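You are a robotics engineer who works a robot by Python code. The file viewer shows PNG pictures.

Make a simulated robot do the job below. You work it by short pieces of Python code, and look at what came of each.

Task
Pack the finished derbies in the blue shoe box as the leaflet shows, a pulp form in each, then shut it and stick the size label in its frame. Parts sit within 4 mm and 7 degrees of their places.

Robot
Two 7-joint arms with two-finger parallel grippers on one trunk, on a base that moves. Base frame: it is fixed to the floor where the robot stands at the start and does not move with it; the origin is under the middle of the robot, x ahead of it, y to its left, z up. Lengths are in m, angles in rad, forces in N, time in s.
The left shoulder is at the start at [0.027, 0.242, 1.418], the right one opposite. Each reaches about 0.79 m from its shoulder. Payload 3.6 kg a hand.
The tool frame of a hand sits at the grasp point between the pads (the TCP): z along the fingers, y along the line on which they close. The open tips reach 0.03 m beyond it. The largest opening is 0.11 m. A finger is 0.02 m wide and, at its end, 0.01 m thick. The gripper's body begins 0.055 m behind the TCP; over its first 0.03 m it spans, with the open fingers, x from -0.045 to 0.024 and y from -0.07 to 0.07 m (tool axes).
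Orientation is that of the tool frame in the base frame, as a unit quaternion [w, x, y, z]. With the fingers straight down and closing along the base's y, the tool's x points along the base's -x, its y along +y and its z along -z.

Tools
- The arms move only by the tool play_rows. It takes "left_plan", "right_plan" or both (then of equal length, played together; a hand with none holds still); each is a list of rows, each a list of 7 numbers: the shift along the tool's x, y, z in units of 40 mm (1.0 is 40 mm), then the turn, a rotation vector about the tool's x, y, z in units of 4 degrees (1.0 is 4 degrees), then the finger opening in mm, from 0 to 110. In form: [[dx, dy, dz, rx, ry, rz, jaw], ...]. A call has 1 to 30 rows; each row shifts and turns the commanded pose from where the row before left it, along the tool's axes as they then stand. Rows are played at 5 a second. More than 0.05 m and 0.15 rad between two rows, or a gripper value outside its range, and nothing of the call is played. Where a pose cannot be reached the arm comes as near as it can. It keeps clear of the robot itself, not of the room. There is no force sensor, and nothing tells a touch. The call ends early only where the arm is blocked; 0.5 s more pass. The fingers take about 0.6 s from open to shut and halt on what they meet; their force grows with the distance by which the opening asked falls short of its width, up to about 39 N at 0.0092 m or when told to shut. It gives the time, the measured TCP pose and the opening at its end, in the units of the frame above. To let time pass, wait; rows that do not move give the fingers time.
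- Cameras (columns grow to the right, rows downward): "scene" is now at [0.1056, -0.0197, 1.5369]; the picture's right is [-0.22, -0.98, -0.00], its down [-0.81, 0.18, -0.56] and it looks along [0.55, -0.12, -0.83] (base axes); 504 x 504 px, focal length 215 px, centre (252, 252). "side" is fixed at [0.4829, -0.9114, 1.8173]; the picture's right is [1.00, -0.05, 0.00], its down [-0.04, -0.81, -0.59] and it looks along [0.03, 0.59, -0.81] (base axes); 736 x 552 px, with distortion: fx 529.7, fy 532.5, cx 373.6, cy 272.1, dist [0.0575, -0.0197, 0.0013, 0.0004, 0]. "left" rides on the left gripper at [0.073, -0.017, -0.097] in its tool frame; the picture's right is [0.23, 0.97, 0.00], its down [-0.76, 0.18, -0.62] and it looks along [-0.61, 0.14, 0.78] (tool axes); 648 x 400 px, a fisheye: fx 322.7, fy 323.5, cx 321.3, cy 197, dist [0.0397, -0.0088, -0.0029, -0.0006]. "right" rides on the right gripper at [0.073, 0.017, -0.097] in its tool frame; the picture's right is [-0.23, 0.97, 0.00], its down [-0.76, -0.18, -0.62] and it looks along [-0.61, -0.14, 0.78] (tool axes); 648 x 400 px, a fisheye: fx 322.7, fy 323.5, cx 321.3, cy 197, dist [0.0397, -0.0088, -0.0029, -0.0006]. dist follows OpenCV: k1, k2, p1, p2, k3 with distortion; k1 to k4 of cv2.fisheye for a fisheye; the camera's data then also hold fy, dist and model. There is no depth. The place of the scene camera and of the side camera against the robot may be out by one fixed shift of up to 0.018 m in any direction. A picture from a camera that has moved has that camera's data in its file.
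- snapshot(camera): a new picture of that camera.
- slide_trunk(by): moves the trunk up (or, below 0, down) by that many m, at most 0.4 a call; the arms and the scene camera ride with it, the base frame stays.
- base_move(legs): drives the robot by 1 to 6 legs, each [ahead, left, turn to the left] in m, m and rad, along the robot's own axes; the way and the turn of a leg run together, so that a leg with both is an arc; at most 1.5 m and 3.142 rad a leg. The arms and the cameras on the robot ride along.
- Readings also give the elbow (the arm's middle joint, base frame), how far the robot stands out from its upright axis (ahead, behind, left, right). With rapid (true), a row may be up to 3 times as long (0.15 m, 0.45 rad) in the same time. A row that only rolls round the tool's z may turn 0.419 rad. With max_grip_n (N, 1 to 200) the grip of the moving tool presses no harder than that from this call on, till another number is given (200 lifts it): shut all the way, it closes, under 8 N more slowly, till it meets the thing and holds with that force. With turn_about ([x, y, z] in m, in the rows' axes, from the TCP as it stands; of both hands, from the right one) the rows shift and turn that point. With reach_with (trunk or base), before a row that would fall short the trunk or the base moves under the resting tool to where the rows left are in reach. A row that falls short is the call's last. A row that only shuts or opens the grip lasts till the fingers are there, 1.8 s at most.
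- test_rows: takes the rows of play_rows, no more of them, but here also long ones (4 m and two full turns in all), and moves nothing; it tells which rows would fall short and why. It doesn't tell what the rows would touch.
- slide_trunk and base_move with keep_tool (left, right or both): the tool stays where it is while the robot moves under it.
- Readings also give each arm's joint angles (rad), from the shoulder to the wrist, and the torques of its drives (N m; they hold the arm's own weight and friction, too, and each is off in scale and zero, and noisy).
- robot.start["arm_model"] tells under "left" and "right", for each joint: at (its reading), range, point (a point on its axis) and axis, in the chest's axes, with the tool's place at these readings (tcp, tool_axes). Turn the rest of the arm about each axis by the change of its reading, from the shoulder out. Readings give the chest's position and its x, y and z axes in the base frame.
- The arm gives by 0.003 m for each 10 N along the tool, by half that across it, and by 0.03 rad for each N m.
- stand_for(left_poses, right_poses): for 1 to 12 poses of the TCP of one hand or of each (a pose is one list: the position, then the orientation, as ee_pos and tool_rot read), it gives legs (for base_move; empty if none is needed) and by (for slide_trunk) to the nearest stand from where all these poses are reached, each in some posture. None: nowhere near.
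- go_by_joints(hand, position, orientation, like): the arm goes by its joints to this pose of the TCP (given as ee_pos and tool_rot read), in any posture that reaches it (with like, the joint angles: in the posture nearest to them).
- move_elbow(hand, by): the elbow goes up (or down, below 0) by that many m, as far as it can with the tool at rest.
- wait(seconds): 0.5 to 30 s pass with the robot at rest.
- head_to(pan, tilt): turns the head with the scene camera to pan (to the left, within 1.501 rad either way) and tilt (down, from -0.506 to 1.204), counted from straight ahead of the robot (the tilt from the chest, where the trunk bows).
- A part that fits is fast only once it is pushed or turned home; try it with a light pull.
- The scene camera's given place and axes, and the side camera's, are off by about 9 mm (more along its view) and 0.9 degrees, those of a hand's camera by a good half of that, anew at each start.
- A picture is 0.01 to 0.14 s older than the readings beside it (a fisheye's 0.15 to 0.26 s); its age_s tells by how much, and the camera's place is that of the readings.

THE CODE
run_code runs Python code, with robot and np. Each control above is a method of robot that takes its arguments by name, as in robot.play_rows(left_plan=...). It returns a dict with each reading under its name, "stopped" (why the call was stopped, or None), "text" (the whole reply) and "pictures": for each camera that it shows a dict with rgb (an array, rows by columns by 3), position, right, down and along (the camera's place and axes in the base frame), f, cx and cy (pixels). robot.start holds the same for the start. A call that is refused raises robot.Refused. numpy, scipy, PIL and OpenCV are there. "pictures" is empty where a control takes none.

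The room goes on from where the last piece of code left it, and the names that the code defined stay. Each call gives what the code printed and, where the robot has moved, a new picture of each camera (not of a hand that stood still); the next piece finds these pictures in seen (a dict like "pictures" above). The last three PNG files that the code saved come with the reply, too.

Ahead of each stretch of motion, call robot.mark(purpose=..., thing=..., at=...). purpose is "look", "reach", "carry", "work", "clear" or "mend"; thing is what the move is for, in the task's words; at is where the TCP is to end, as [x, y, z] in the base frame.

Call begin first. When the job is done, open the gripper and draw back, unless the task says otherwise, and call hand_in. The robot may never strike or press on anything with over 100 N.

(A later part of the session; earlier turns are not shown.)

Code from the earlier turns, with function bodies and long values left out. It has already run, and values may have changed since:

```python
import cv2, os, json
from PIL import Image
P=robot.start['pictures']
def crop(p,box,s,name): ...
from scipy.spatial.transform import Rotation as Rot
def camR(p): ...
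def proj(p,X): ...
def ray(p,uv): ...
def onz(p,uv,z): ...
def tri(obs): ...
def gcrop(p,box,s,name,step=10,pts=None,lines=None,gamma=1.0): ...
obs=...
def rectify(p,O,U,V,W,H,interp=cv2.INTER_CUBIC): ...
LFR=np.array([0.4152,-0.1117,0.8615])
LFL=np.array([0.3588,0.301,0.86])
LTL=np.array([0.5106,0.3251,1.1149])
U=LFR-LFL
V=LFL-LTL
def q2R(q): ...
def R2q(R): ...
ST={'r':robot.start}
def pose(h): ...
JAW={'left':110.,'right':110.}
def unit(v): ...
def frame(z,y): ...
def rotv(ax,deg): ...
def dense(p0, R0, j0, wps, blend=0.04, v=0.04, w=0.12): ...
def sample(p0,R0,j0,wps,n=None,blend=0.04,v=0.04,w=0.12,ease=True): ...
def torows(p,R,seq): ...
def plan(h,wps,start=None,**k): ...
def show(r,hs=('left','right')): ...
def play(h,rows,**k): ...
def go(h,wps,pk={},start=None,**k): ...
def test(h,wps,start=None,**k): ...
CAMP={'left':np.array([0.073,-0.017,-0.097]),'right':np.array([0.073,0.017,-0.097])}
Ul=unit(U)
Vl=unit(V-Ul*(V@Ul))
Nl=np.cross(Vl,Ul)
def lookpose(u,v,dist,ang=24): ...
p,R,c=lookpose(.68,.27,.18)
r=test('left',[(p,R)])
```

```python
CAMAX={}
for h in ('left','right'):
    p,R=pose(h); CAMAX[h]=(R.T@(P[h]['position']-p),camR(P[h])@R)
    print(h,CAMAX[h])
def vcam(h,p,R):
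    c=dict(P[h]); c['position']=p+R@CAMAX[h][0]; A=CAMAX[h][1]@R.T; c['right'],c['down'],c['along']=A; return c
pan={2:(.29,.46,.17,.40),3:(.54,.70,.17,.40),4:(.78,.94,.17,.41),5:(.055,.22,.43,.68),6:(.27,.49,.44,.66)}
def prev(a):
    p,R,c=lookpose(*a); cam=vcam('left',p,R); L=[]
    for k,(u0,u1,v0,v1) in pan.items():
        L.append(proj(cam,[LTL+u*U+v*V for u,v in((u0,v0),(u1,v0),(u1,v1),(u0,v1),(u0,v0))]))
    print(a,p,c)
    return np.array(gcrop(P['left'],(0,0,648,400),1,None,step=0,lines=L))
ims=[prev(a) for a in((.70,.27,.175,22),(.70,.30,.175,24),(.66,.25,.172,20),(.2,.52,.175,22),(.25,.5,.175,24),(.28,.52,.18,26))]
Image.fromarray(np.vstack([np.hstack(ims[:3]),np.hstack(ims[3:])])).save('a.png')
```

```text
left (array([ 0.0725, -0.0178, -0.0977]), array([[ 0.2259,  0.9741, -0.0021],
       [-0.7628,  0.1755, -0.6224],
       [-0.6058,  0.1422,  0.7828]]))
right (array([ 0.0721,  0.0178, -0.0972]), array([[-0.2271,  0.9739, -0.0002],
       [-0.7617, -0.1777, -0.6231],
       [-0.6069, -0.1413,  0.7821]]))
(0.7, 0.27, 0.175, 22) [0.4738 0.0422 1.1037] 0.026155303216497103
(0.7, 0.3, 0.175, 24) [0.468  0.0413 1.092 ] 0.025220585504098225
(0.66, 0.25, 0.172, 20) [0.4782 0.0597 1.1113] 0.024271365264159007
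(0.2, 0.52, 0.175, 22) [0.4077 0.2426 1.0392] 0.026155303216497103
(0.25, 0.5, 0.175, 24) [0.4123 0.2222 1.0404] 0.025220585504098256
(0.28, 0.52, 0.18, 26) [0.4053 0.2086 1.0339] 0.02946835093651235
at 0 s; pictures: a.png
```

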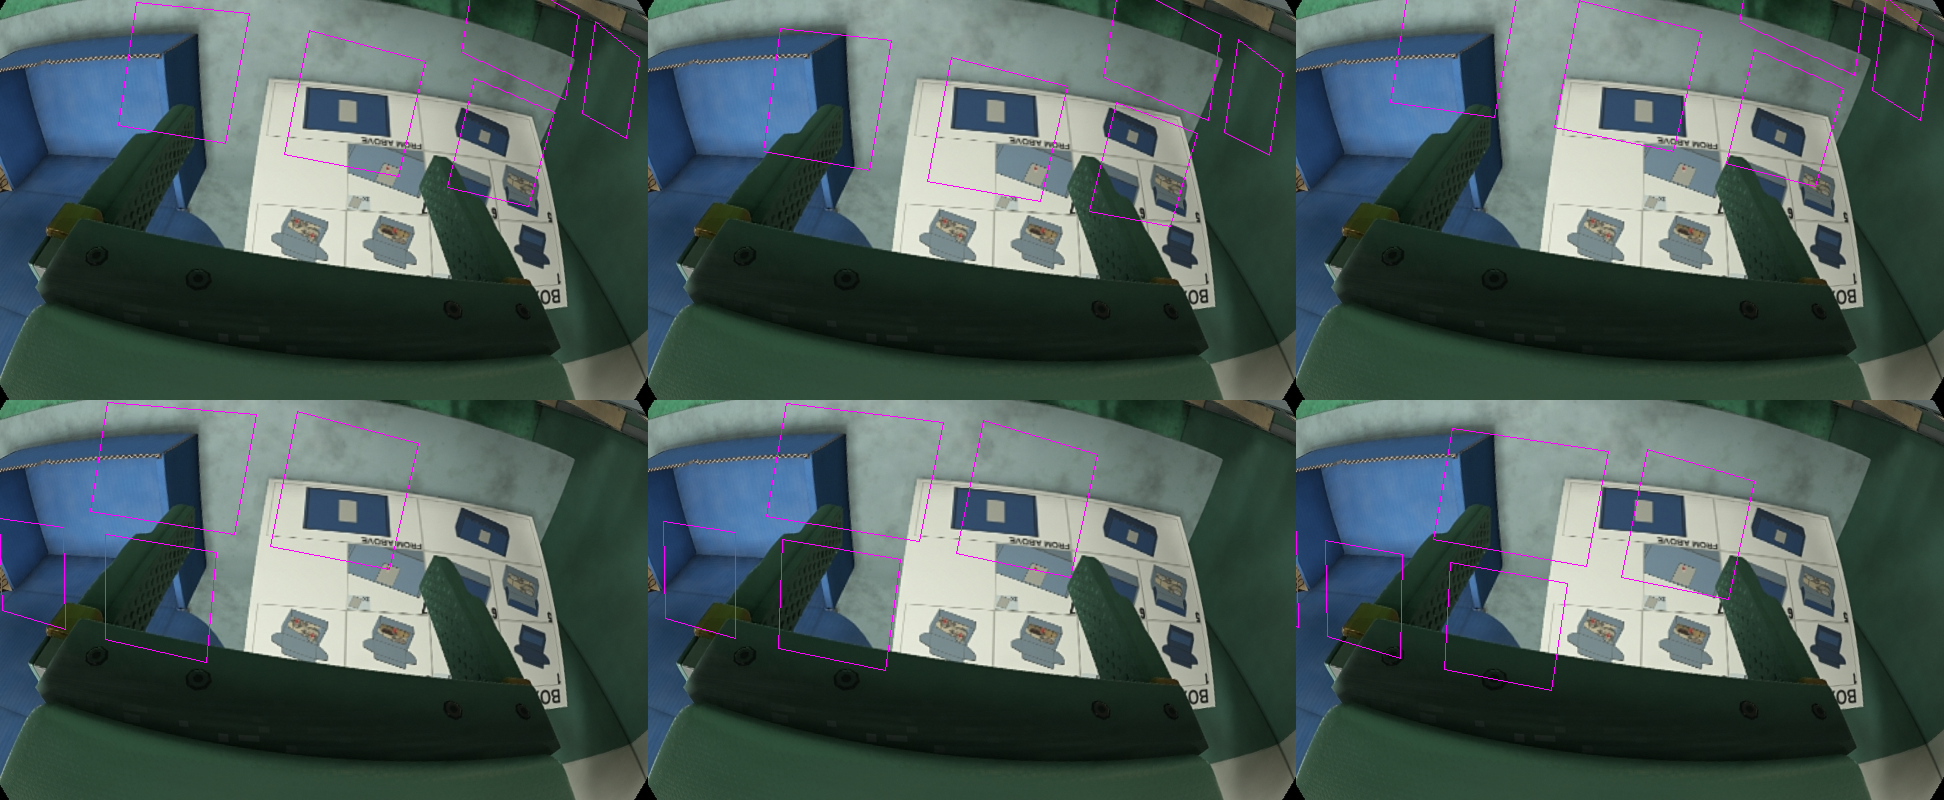

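```python
p,R,c=lookpose(.70,.27,.176,22)
robot.mark(purpose='look',thing='leaflet',at=p.tolist())
r=go('left',[(p,R)])
def snap(c,n=4):
    q=None;acc=[]
    for i in range(n):
        q=robot.snapshot(camera=c)['pictures'][c]; acc.append(q['rgb'].astype(float))
    q=dict(q); q['rgb']=np.clip(np.mean(acc,0)+.5,0,255).astype(np.uint8); return q
L1=snap('left',6); SC1=snap('scene'); SD1=snap('side')
print(p,R2q(R))
Image.fromarray(rectify(L1,LTL+0.5*U+.1*V,U*.5,V*.35,1600,800,cv2.INTER_LANCZOS4)).save('a.png')
Image.fromarray(rectify(L1,LTL+0.0*U+.1*V,U*.5,V*.6,1200,1030,cv2.INTER_LANCZOS4)).save('b.png')
```

```text
t 1.9 stopped: None base [-0.0028, 0.0003, 0.004] chest [0.0071, 0.0001, 1.4167]
left [0.4732, 0.0431, 1.1044] [0.313, -0.066, 0.947, 0.02] open 0.1101 elbow [0.2992, 0.308, 1.2775] q [1.119, 0.312, -1.541, 1.761, 1.07, -1.883, 2.203] tq [14.71, -1.47, 6.91, 2.14, -0.59, -0.2, -0.03]
[0.473  0.0421 1.1042] [0.3160078663322132, -0.06493515729650011, 0.9463250799665393, 0.01978122315135781]
at 2 s; pictures: scene, left, side, a.png, b.png
```

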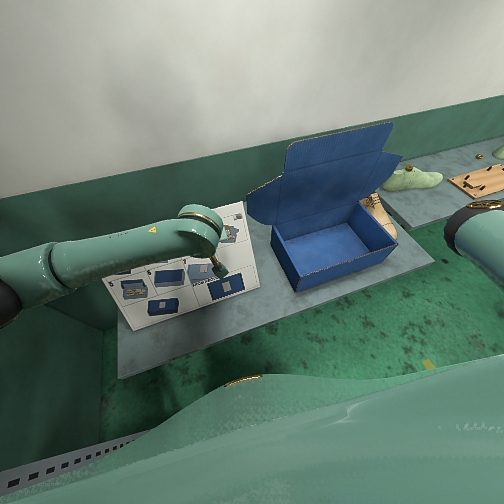

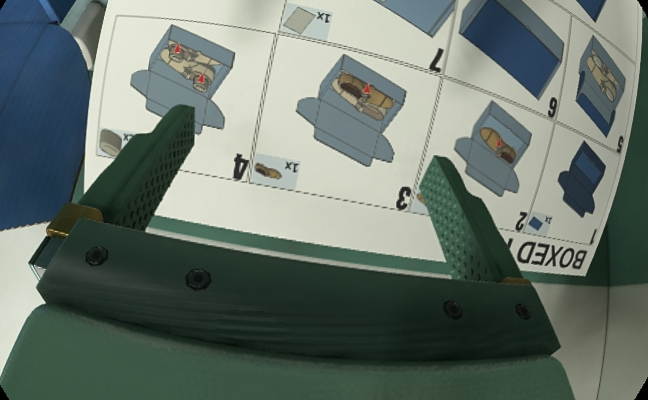

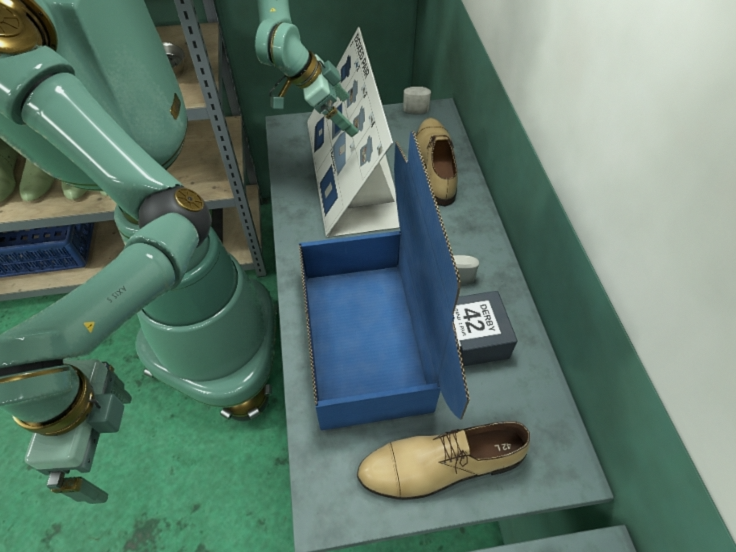

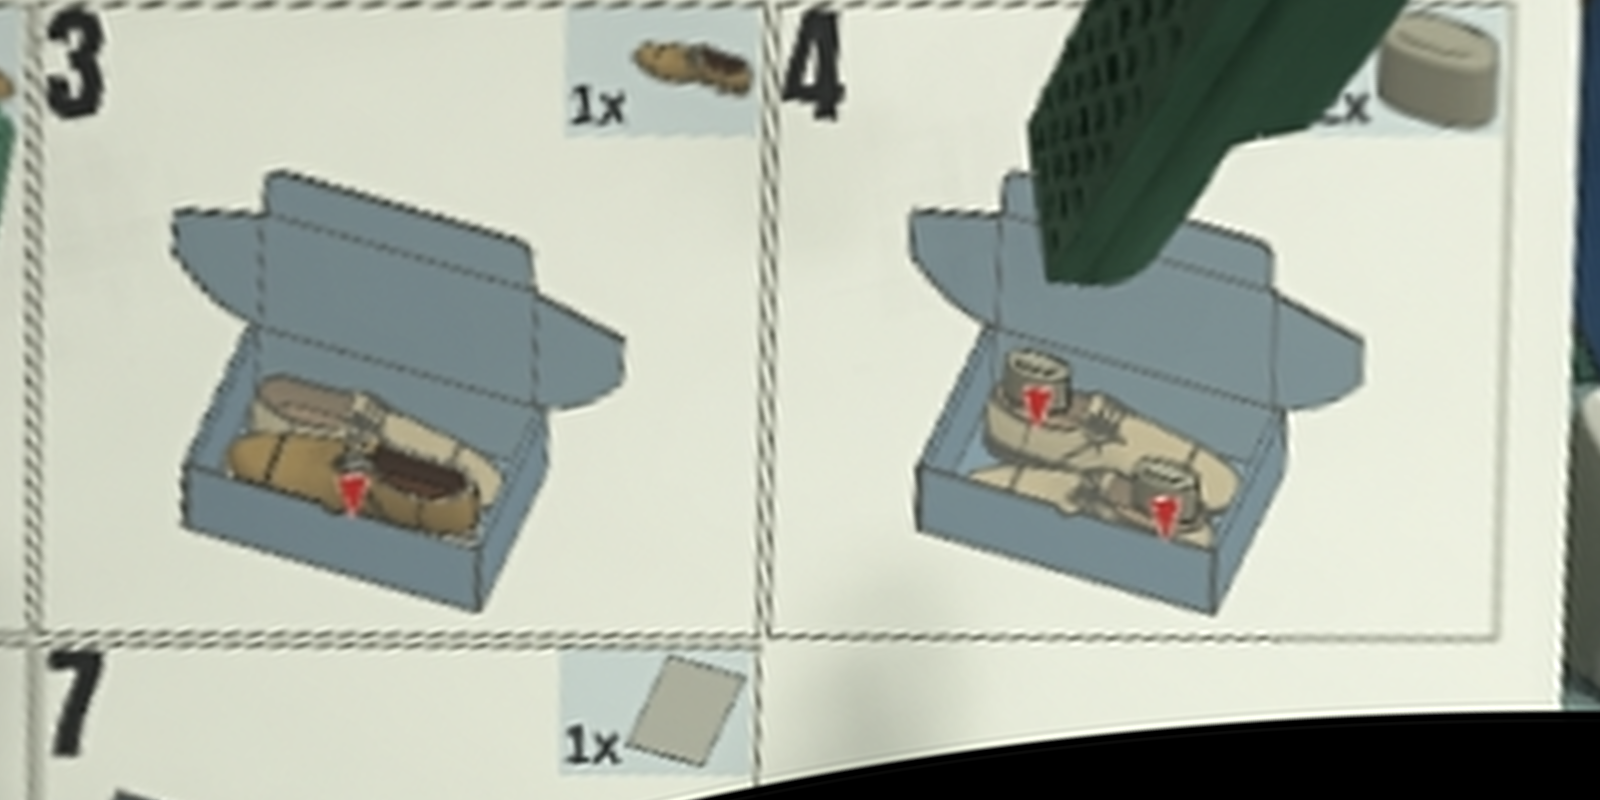

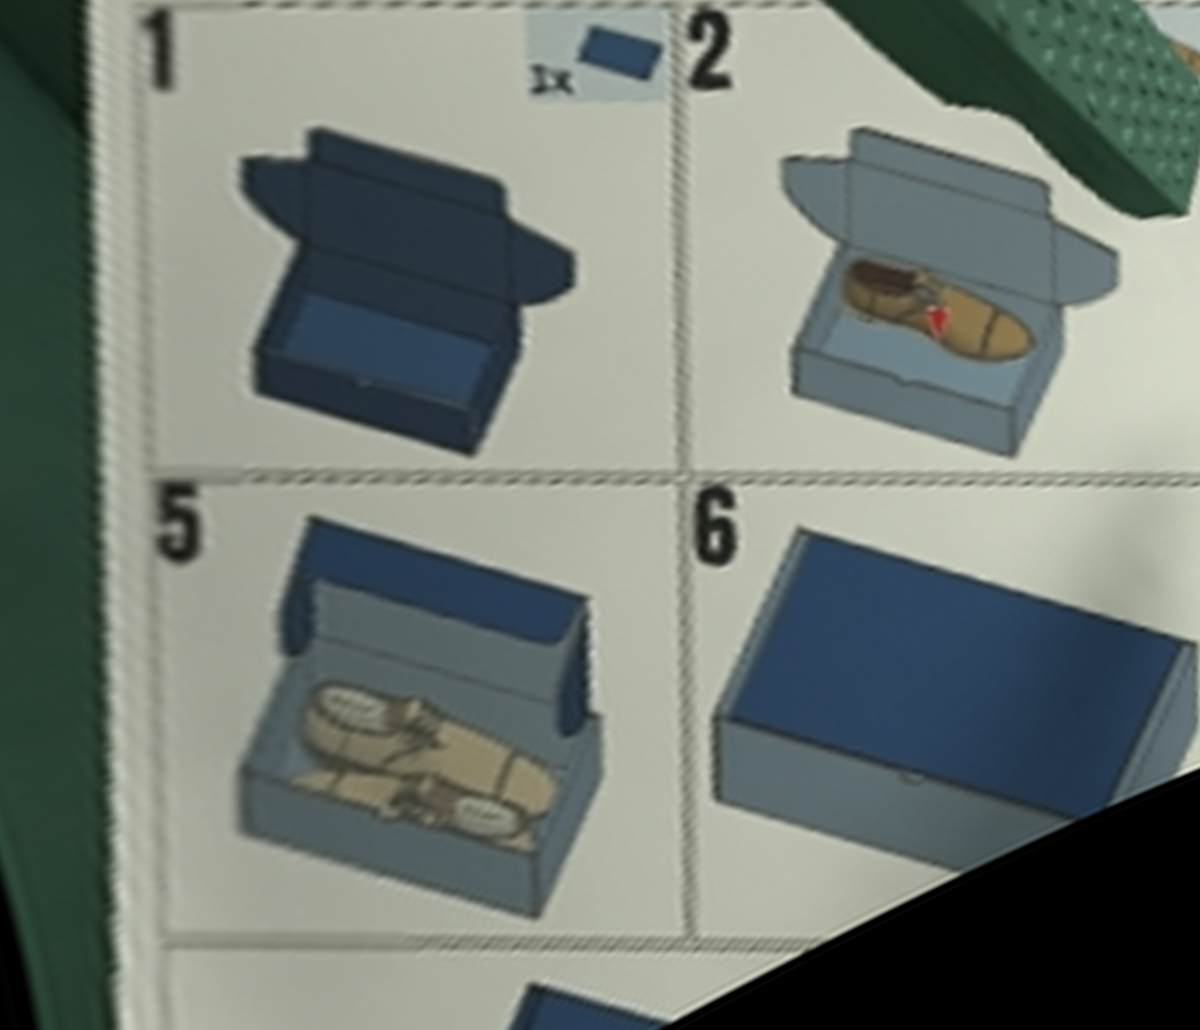

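```python
def panel(cam,k,W=1100):
    u0,u1,v0,v1={2:(.28,.48,.15,.40),3:(.53,.73,.15,.40),4:(.76,.96,.15,.40),5:(.06,.26,.42,.67)}[k]
    H=int(W*(v1-v0)*np.linalg.norm(V)/((u1-u0)*np.linalg.norm(U)))
    return rectify(cam,LTL+u0*U+v0*V,U*(u1-u0),V*(v1-v0),W,H,cv2.INTER_LANCZOS4)
gcrop(panel(L1,2),(0,0,1100,980),1,'a.png',step=50)
gcrop(panel(L1,4),(0,0,1100,980),1,'b.png',step=50)
gcrop(panel(L1,3),(0,0,1100,980),1,'c.png',step=50)
```

```text
at 2 s; pictures: a.png, b.png, c.png
```

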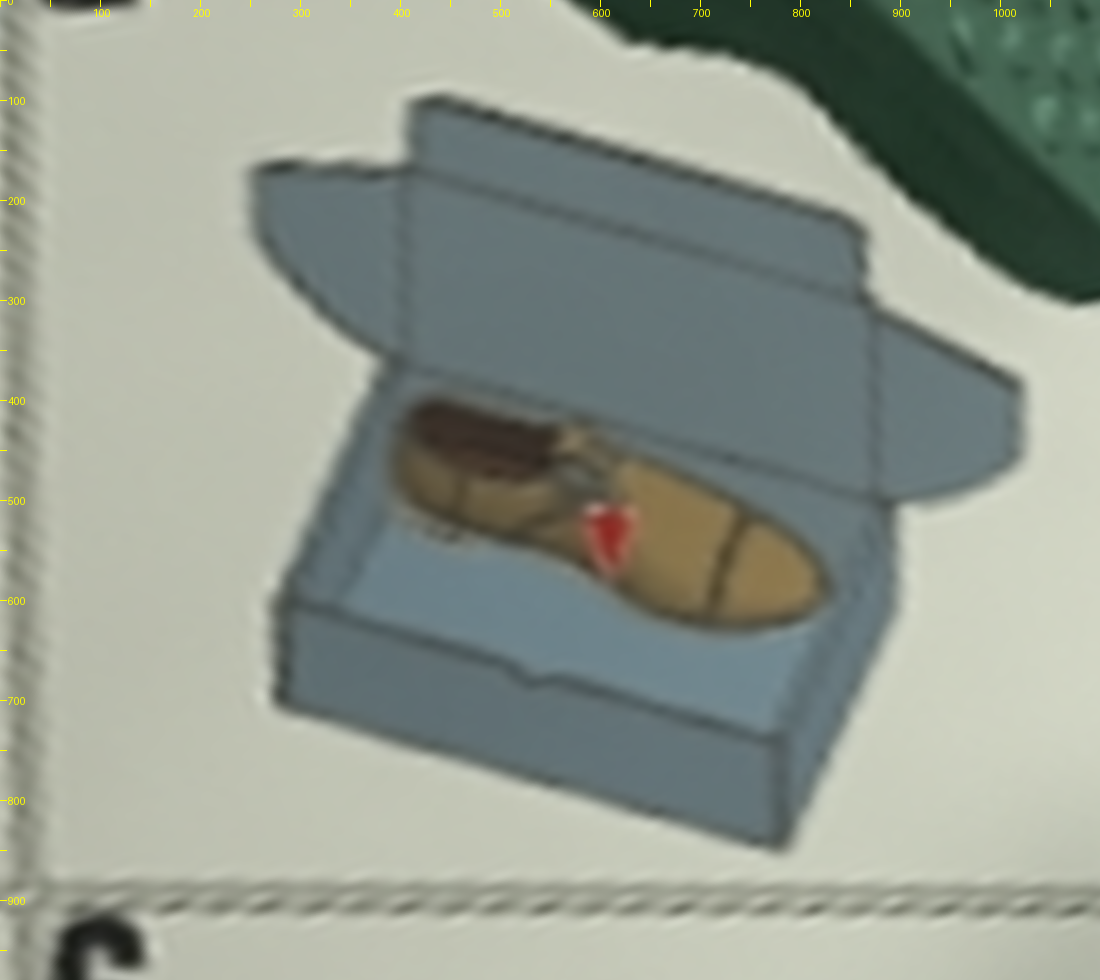

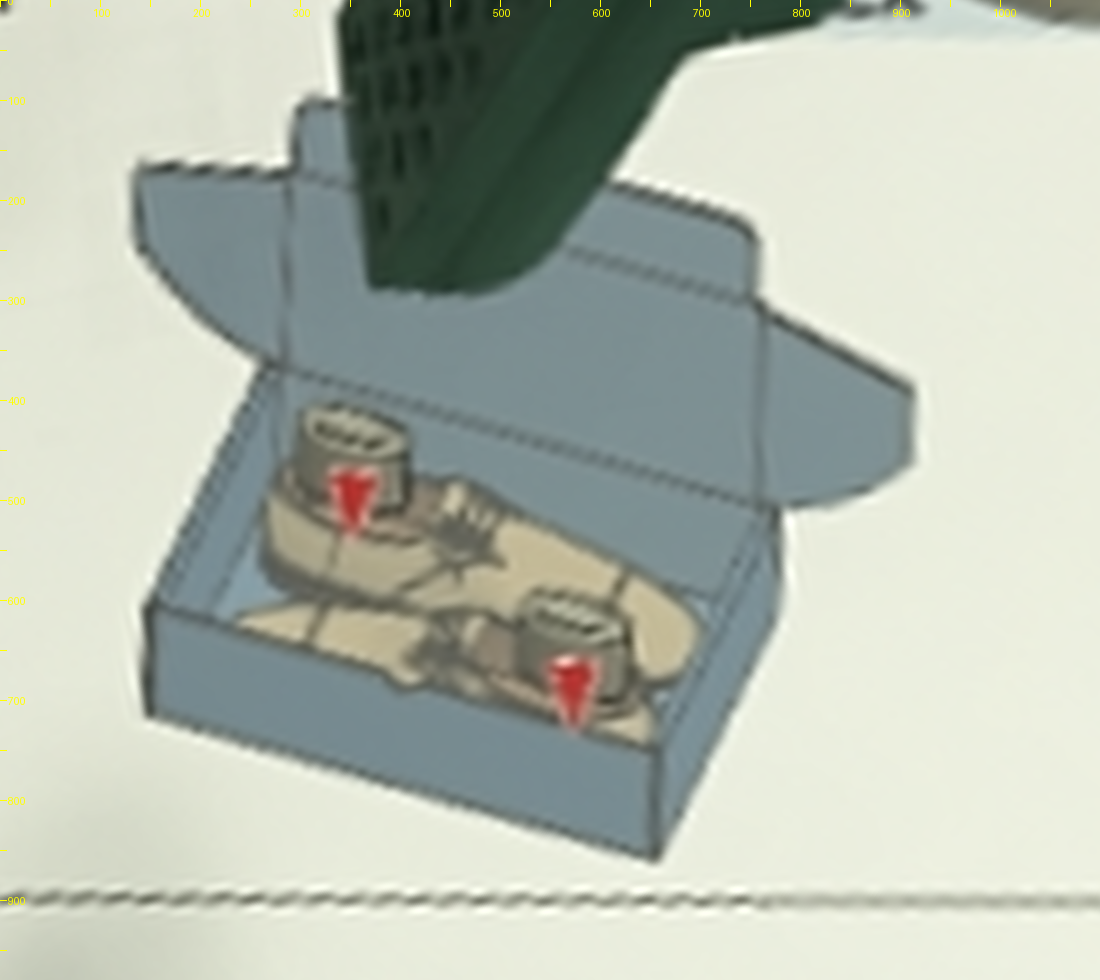

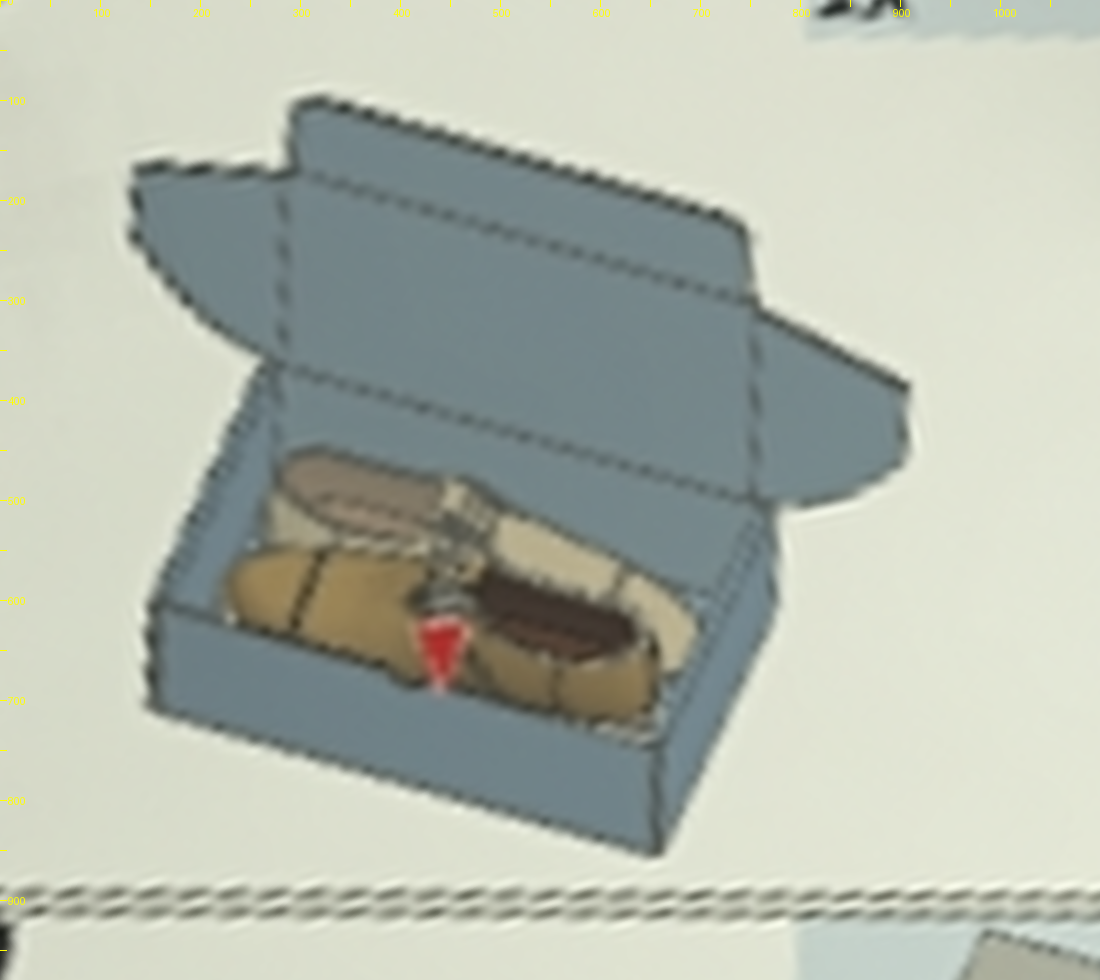

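```python
VIEWS={}
def keep(name,cams,n=4):
    r=ST['r']
    for c in cams:
        q=snap(c,n); q['cam']=c
        if c in('left','right'): q['tp'],q['tR']=pose(c)
        q['base']=r['robot x, y, heading']; q['chest']=r['chest position']; q['head']=r['head pan, tilt']
        VIEWS[name+'_'+c]=q
for c in P:
    q=dict(P[c]);q['cam']=c
    if c in('left','right'): q['tp'],q['tR']=np.array(robot.start[c+'_ee_pos']),q2R(robot.start[c+'_tool_rot'])
    VIEWS['v0_'+c]=q
keep('v1',('left','scene','side'),6)
p,R,c=lookpose(.19,.52,.173,22)
robot.mark(purpose='look',thing='leaflet',at=p.tolist())
r=go('left',[(p,R)])
keep('v2',('left','scene','side'),6)
L2=VIEWS['v2_left']
gcrop(panel(L2,5),(0,0,1100,980),1,'a.png',step=50)
```

```text
t: 3.7
left_ee_pos: [0.4274, 0.1912, 1.0538]
left_tool_rot: [0.313, -0.063, 0.947, 0.019]
left_opening: 0.1101
left_joint angles: [1.004, 0.791, -1.63, 2.047, 0.789, -1.59, 2.094]
left_joint torques: [12.47, 2.58, 6.64, 2.83, -0.43, -0.32, 0.02]
left_elbow: [0.2277, 0.4426, 1.2866]
right_ee_pos: [0.1773, -0.677, 1.1751]
right_tool_rot: [-0.001, 0.0, 1.0, 0.0]
right_opening: 0.1097
right_joint angles: [0.976, 0.476, 1.435, 1.593, 1.101, 2.576, 0.183]
right_joint torques: [7.17, 7.16, -5.35, 3.72, 0.04, -0.11, 0.06]
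right_elbow: [0.2468, -0.4121, 1.2698]
left joints allow a turn about the tool's z of: [5.585, -2.094]
trunk travel left (down, up): [-0.532, 0.231]
robot x, y, heading: [-0.0028, 0.0003, 0.004]
stands out: [0.461, 0.27, 0.505, 0.746]
chest position: [0.0074, 0.0, 1.4184]
chest axes: [[0.9998, 0.0001, -0.0197], [-0.0001, 1.0, 0.0008], [0.0197, -0.0008, 0.9998]]
head pan, tilt: [-0.22, 0.976]
stopped in row 7 (left hand): the arm was blocked; the commanded pose is now the measured one
t 3.7 stopped: stopped in row 7 (left hand): the arm was blocked; the commanded pose is now the measured one base [-0.0028, 0.0003, 0.004] chest [0.0074, 0.0, 1.4184]
left [0.4274, 0.1912, 1.0538] [0.313, -0.063, 0.947, 0.019] open 0.1101 elbow [0.2277, 0.4426, 1.2866] q [1.004, 0.791, -1.63, 2.047, 0.789, -1.59, 2.094] tq [12.47, 2.58, 6.64, 2.83, -0.43, -0.32, 0.02]
at 4 s; pictures: scene, left, side, a.png
```

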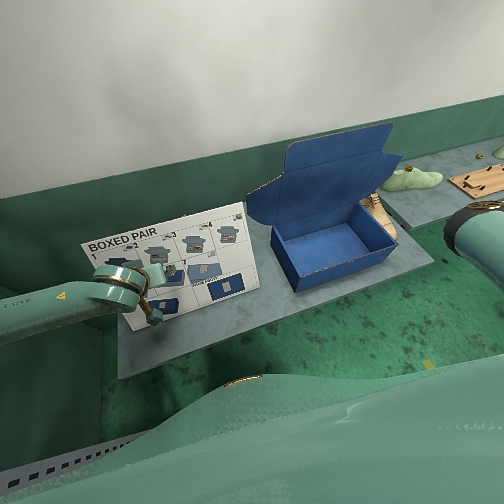

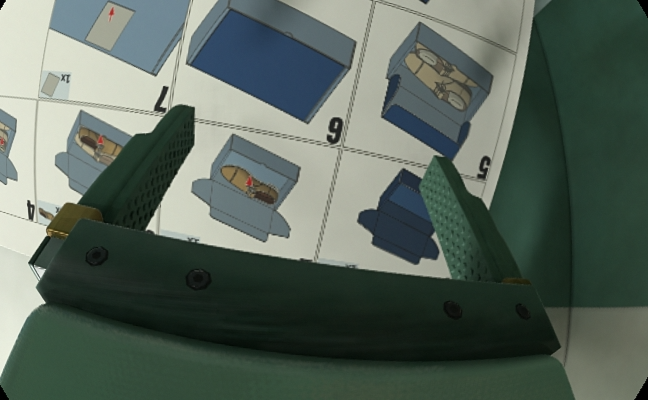

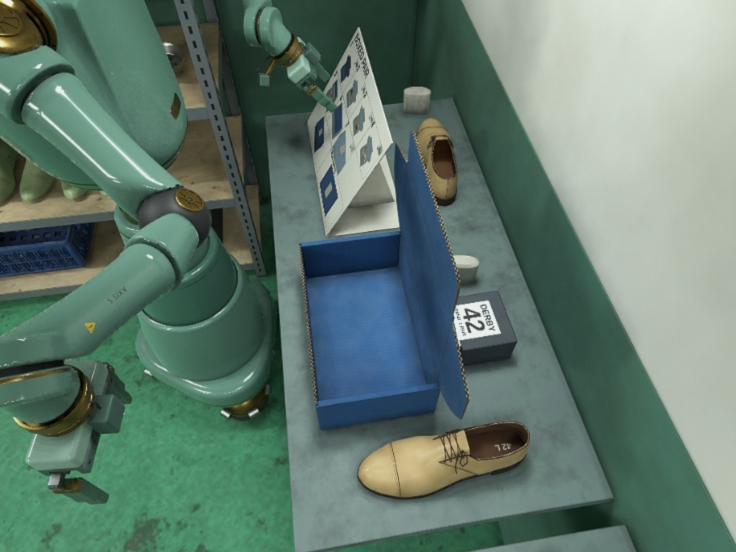

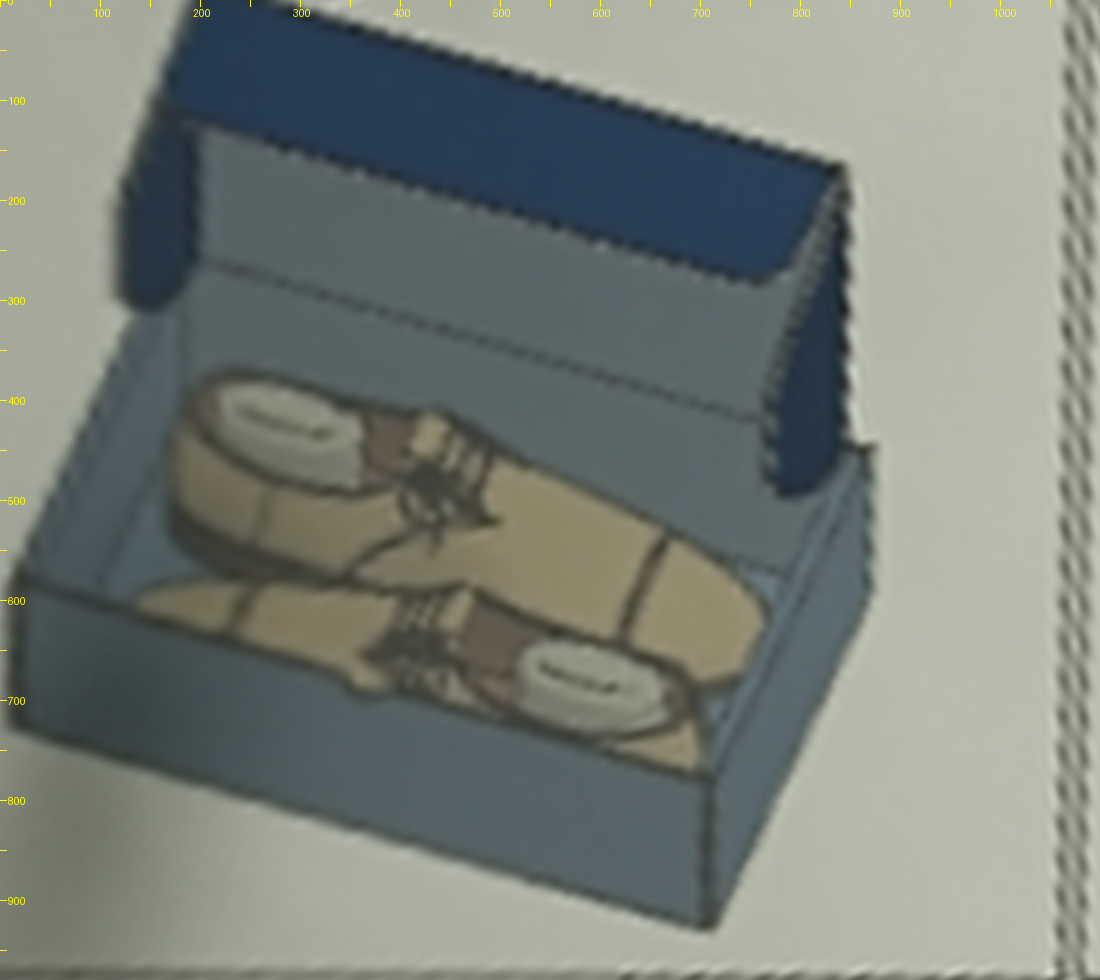

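```python
sc=VIEWS['v2_scene']; sd=VIEWS['v2_side']
gcrop(sc,(0,180,260,504),3.2,'a.png',gamma=.6)
gcrop(sd,(120,0,500,330),3,'b.png',gamma=.6)
for uv in ((103,330),(100,400),(98,440)): print(onz(sc,uv,0))
for uv in ((118,378),(117,315),(434,260.5)): print('table',onz(sc,uv,0.862))
for uv in ((266,115),(452,98),(612,497),(294,550)): print('table side',onz(sd,uv,0.862))
print(onz(sd,(265,202),0))
```

```text
[0.7081 0.9057 0.    ]
[0.2877 0.8583 0.    ]
[ 0.1     0.8387 -0.    ]
table [0.2276 0.3261 0.862 ]
table [0.4098 0.3505 0.862 ]
table [ 0.3681 -0.7673  0.862 ]
table side [0.2461 0.3449 0.862 ]
table side [0.7809 0.3935 0.862 ]
table side [ 0.8954 -0.702   0.862 ]
table side [ 0.3638 -0.7551  0.862 ]
[0.0676 0.8415 0.    ]
at 4 s; pictures: a.png, b.png
```

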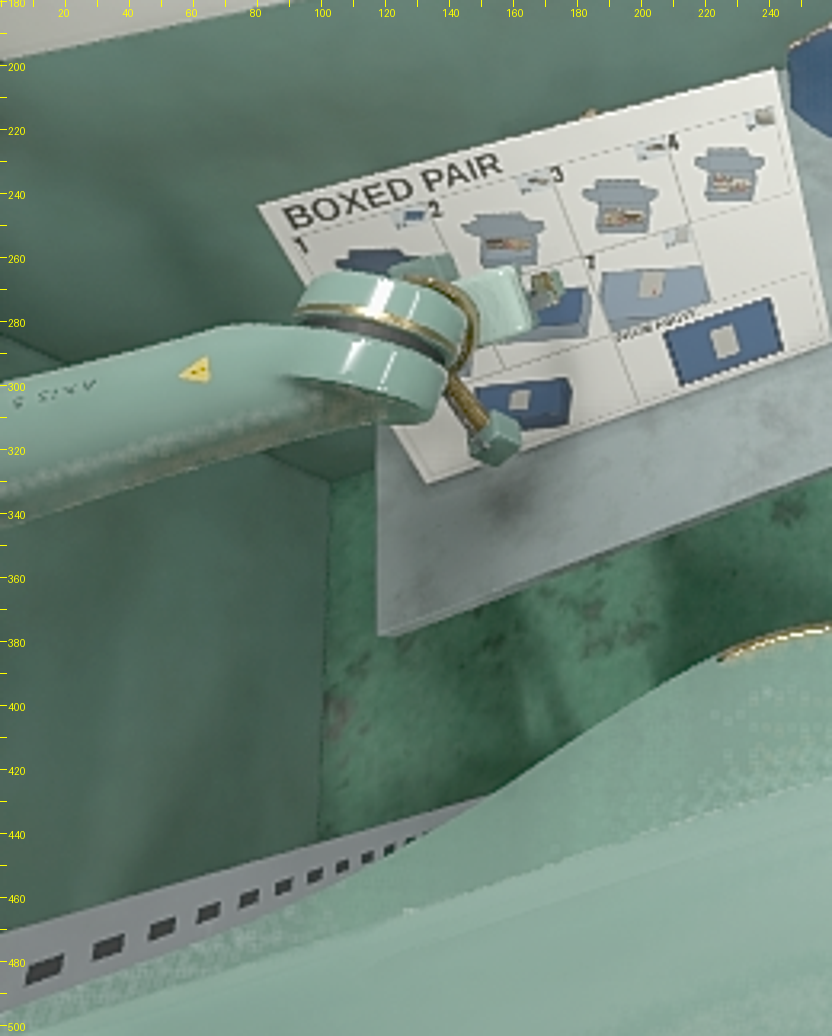

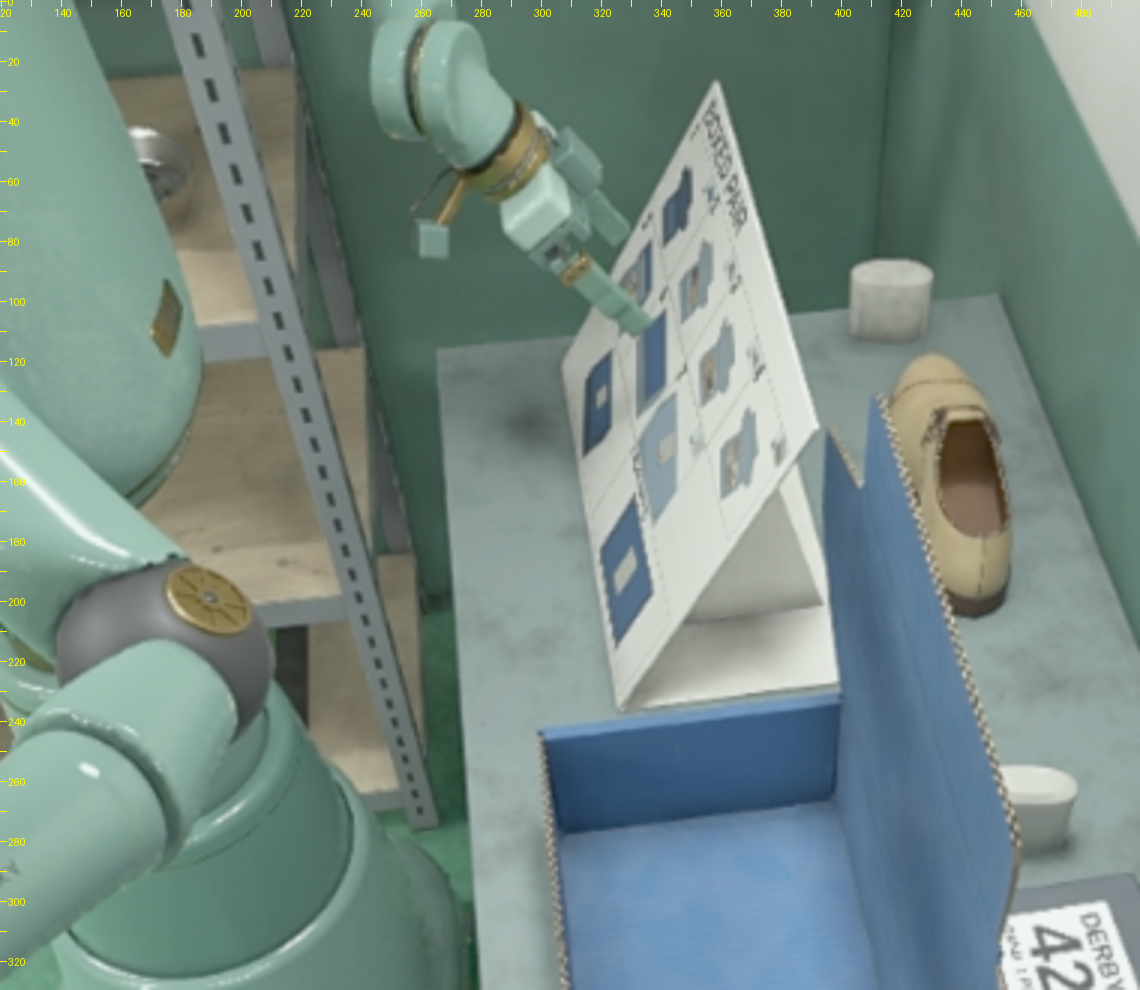

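```python
print('post foot',onz(sd,(255,276),0),onz(sd,(265,275),0))
# vertical post: intersect the two camera planes
def plane(p,a,b): n=np.cross(ray(p,a),ray(p,b)); return n,n@p['position']
n1,d1=plane(sd,(188,0),(265,272)); n2,d2=plane(sc,(0,471),(150,429))
for z in(0,.8,1.3): print(z,np.linalg.solve([n1[:2],n2[:2]],[d1-n1[2]*z,d2-n2[2]*z]))
AM=robot.start['arm_model']
def fk(h,q,cp=None,cA=None):
    m=AM[h]; Rr=np.eye(3); t=np.zeros(3); pts=[];axs=[]
    for i in range(7):
        p=Rr@np.array(m['point'][i])+t; a=Rr@unit(m['axis'][i]); pts.append(p); axs.append(a)
        D=Rot.from_rotvec(a*(q[i]-m['at'][i])).as_matrix(); Rr=D@Rr; t=D@(t-p)+p
    tcp=Rr@np.array(m['tcp'])+t; Rt=Rr@np.array(m['tool_axes']).T
    if cp is None: cp=np.array(ST['r']['chest position'])
    if cA is None: cA=np.array(ST['r']['chest axes']).T
    return np.array(pts)@cA.T+cp, cA@tcp+cp, cA@Rt
for h in('left','right'):
    pts,t,R=fk(h,ST['r'][h+'_joint angles']); print(pts,t,pose(h)[0],Rot.from_matrix(R.T@pose(h)[1]).as_rotvec(),ST['r'][h+'_elbow'])
    print(np.linalg.norm(pts[3]-pts[1]),np.linalg.norm(pts[5]-pts[3]),np.linalg.norm(t-pts[5]))
```

```text
post foot [0.0538 0.4175 0.    ] [0.0953 0.4204 0.    ]
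0 [0.0872 0.4608]
0.8 [0.0956 0.4349]
1.3 [0.1008 0.4188]
[[0.0269 0.174  1.4184]
 [0.0269 0.2421 1.4184]
 [0.0817 0.3086 1.382 ]
 [0.2259 0.4436 1.2843]
 [0.2696 0.3651 1.2485]
 [0.3143 0.179  1.2064]
 [0.3468 0.1832 1.1623]] [0.4268 0.1934 1.054 ] [0.4274 0.1912 1.0538] [-0.0001  0.002   0.0011] [0.2277, 0.4426, 1.2866]
0.3133271564156371 0.2895684690900875 0.19003291181278642
[[ 0.0269 -0.1733  1.4182]
 [ 0.0269 -0.2414  1.4181]
 [ 0.0949 -0.2842  1.3702]
 [ 0.245  -0.4099  1.2691]
 [ 0.2375 -0.5041  1.2897]
 [ 0.177  -0.6745  1.3648]
 [ 0.1769 -0.6744  1.3097]] [ 0.1766 -0.6744  1.1747] [ 0.1773 -0.677   1.1751] [ 0.0005 -0.0004  0.0012] [0.2468, -0.4121, 1.2698]
0.3133536957673748 0.28945461206184414 0.190034982328165
at 4 s; pictures: none, as the robot has not moved
```

```python
def panel2(cam,box,W=1100):
    u0,u1,v0,v1=box
    H=int(W*(v1-v0)*np.linalg.norm(V)/((u1-u0)*np.linalg.norm(U)))
    return rectify(cam,LTL+u0*U+v0*V,U*(u1-u0),V*(v1-v0),W,H,cv2.INTER_LANCZOS4)
def norm(a):
    a=a.astype(float); lo,hi=np.percentile(a,0.5),np.percentile(a,99); return (np.clip((a-lo)/(hi-lo),0,1)**.8*255).astype(np.uint8)
PN2=norm(panel2(L2,(.305,.465,.215,.385),1200)); gcrop(PN2,(0,0,1200,PN2.shape[0]),1,'a.png',step=50)
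PN5=norm(panel2(L2,(.05,.23,.44,.675),1200)); gcrop(PN5,(0,0,1200,PN5.shape[0]),1,'b.png',step=50)
gcrop(VIEWS['v2_side'],(345,410,545,510),6,'c.png')
```

```text
at 4 s; pictures: a.png, b.png, c.png
```

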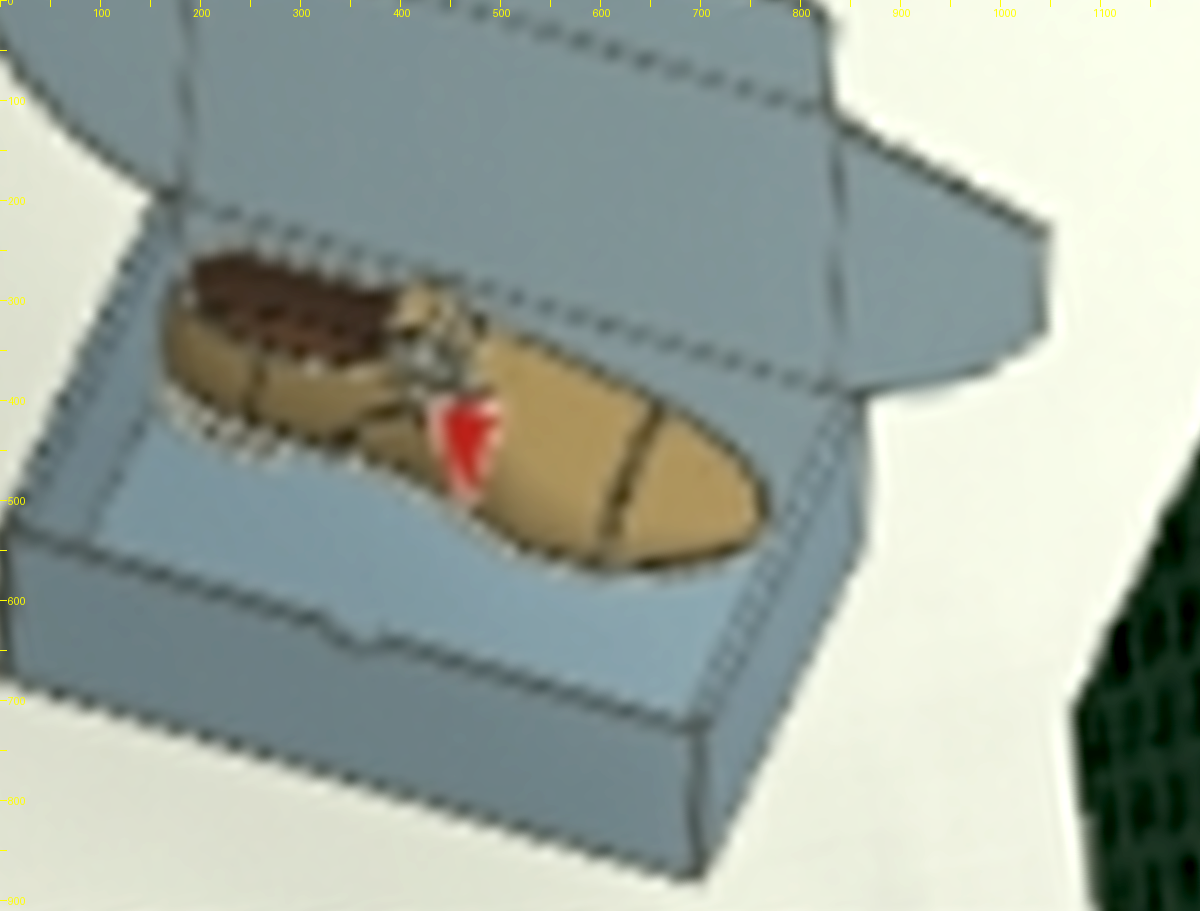

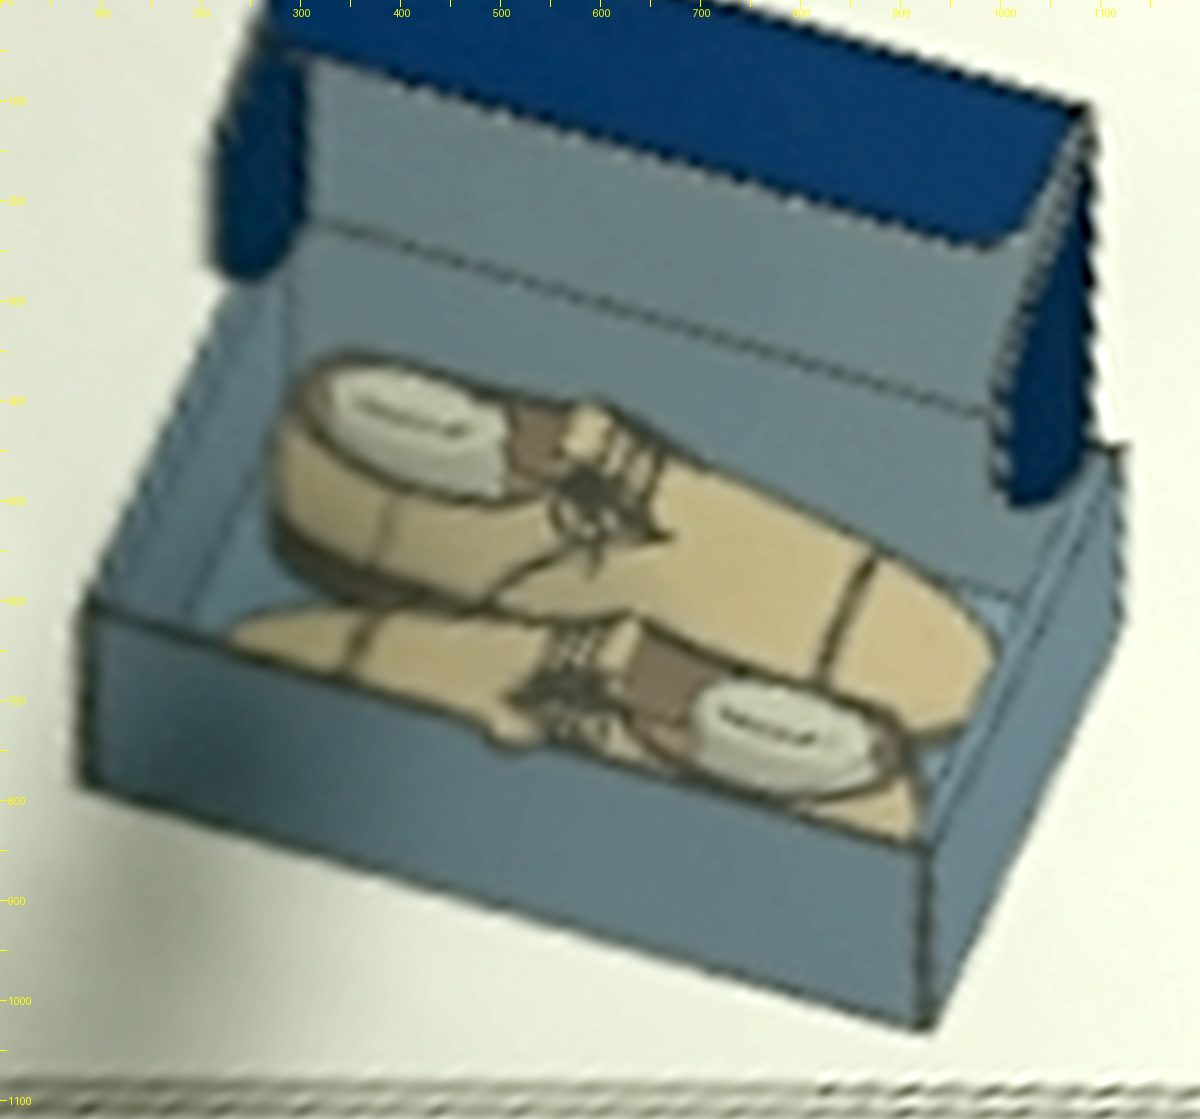

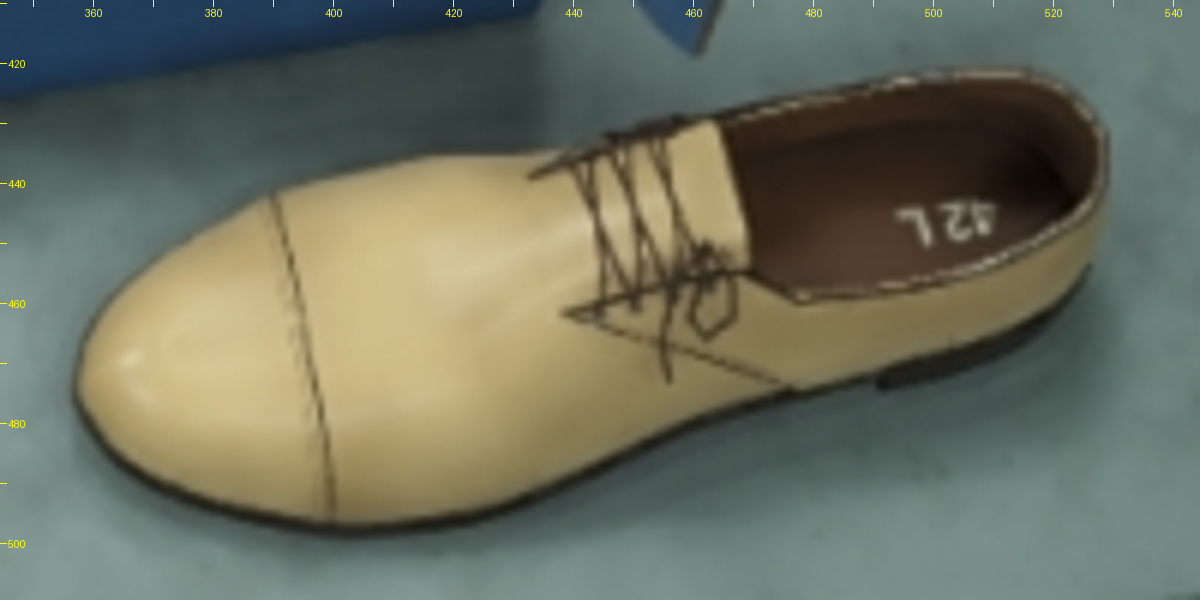

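```python
BL_,BW_,BH_=0.35,0.212,0.111
def affcam(X,uv):
    X=np.c_[np.array(X,float),np.ones(len(X))]; M=np.linalg.lstsq(X,np.array(uv,float),rcond=None)[0].T
    print('res',np.round(X@M.T-uv,1).tolist()); return M
# box frame: X to the right along length, Y to the back, Z up; origin centre of the bottom
hx,hy=BL_/2,BW_/2
M2=affcam([(-hx,-hy,BH_),(-hx,-hy,0),(hx,-hy,BH_),(hx,-hy,0),(hx,hy,BH_),(hx,hy,0),(-hx,hy,BH_)],[(4,528),(2,678),(698,724),(698,880),(864,398),(864,548),(158,196)])
print(M2)
def topview(img,M,z,s=3000,ext=(-.19,.19,-.12,.12)):
    xs=np.arange(ext[0],ext[1],1/s); ys=np.arange(ext[3],ext[2],-1/s); X,Y=np.meshgrid(xs,ys)
    u=M[0,0]*X+M[0,1]*Y+M[0,2]*z+M[0,3]; v=M[1,0]*X+M[1,1]*Y+M[1,2]*z+M[1,3]
    return cv2.remap(img,u.astype(np.float32),v.astype(np.float32),cv2.INTER_LINEAR)
a=topview(PN2,M2,0.06,ext=(-.19,.19,-.04,.14))
ax=unit([-0.293,-0.04,0]); c0=np.array([0.615,-0.635,0.872])
lf=np.cross([0,0,1],ax)
# mirrored: left side shown at the bottom, toe to the right
b=rectify(VIEWS['v2_side'],c0-ax*.19-lf*.09,ax*.38,lf*.18,1140,540)
Image.fromarray(np.vstack([a[:540,:1140],b])).save('a.png')
gcrop(VIEWS['v2_side'],(405,110,465,210),10,'b.png')
gcrop(VIEWS['v2_scene'],(350,185,405,245),14,'c.png')
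```

```text
res [[-3.5, -1.5], [-0.7, 0.7], [1.7, 2.3], [2.5, -1.5], [-2.5, -1.5], [-1.8, 0.8], [4.3, 0.7]]
[[ 1997.8571   762.9717    -6.7568   431.75  ]
 [  570.7143 -1555.4245 -1371.6216   613.75  ]]
at 4 s; pictures: a.png, b.png, c.png
```

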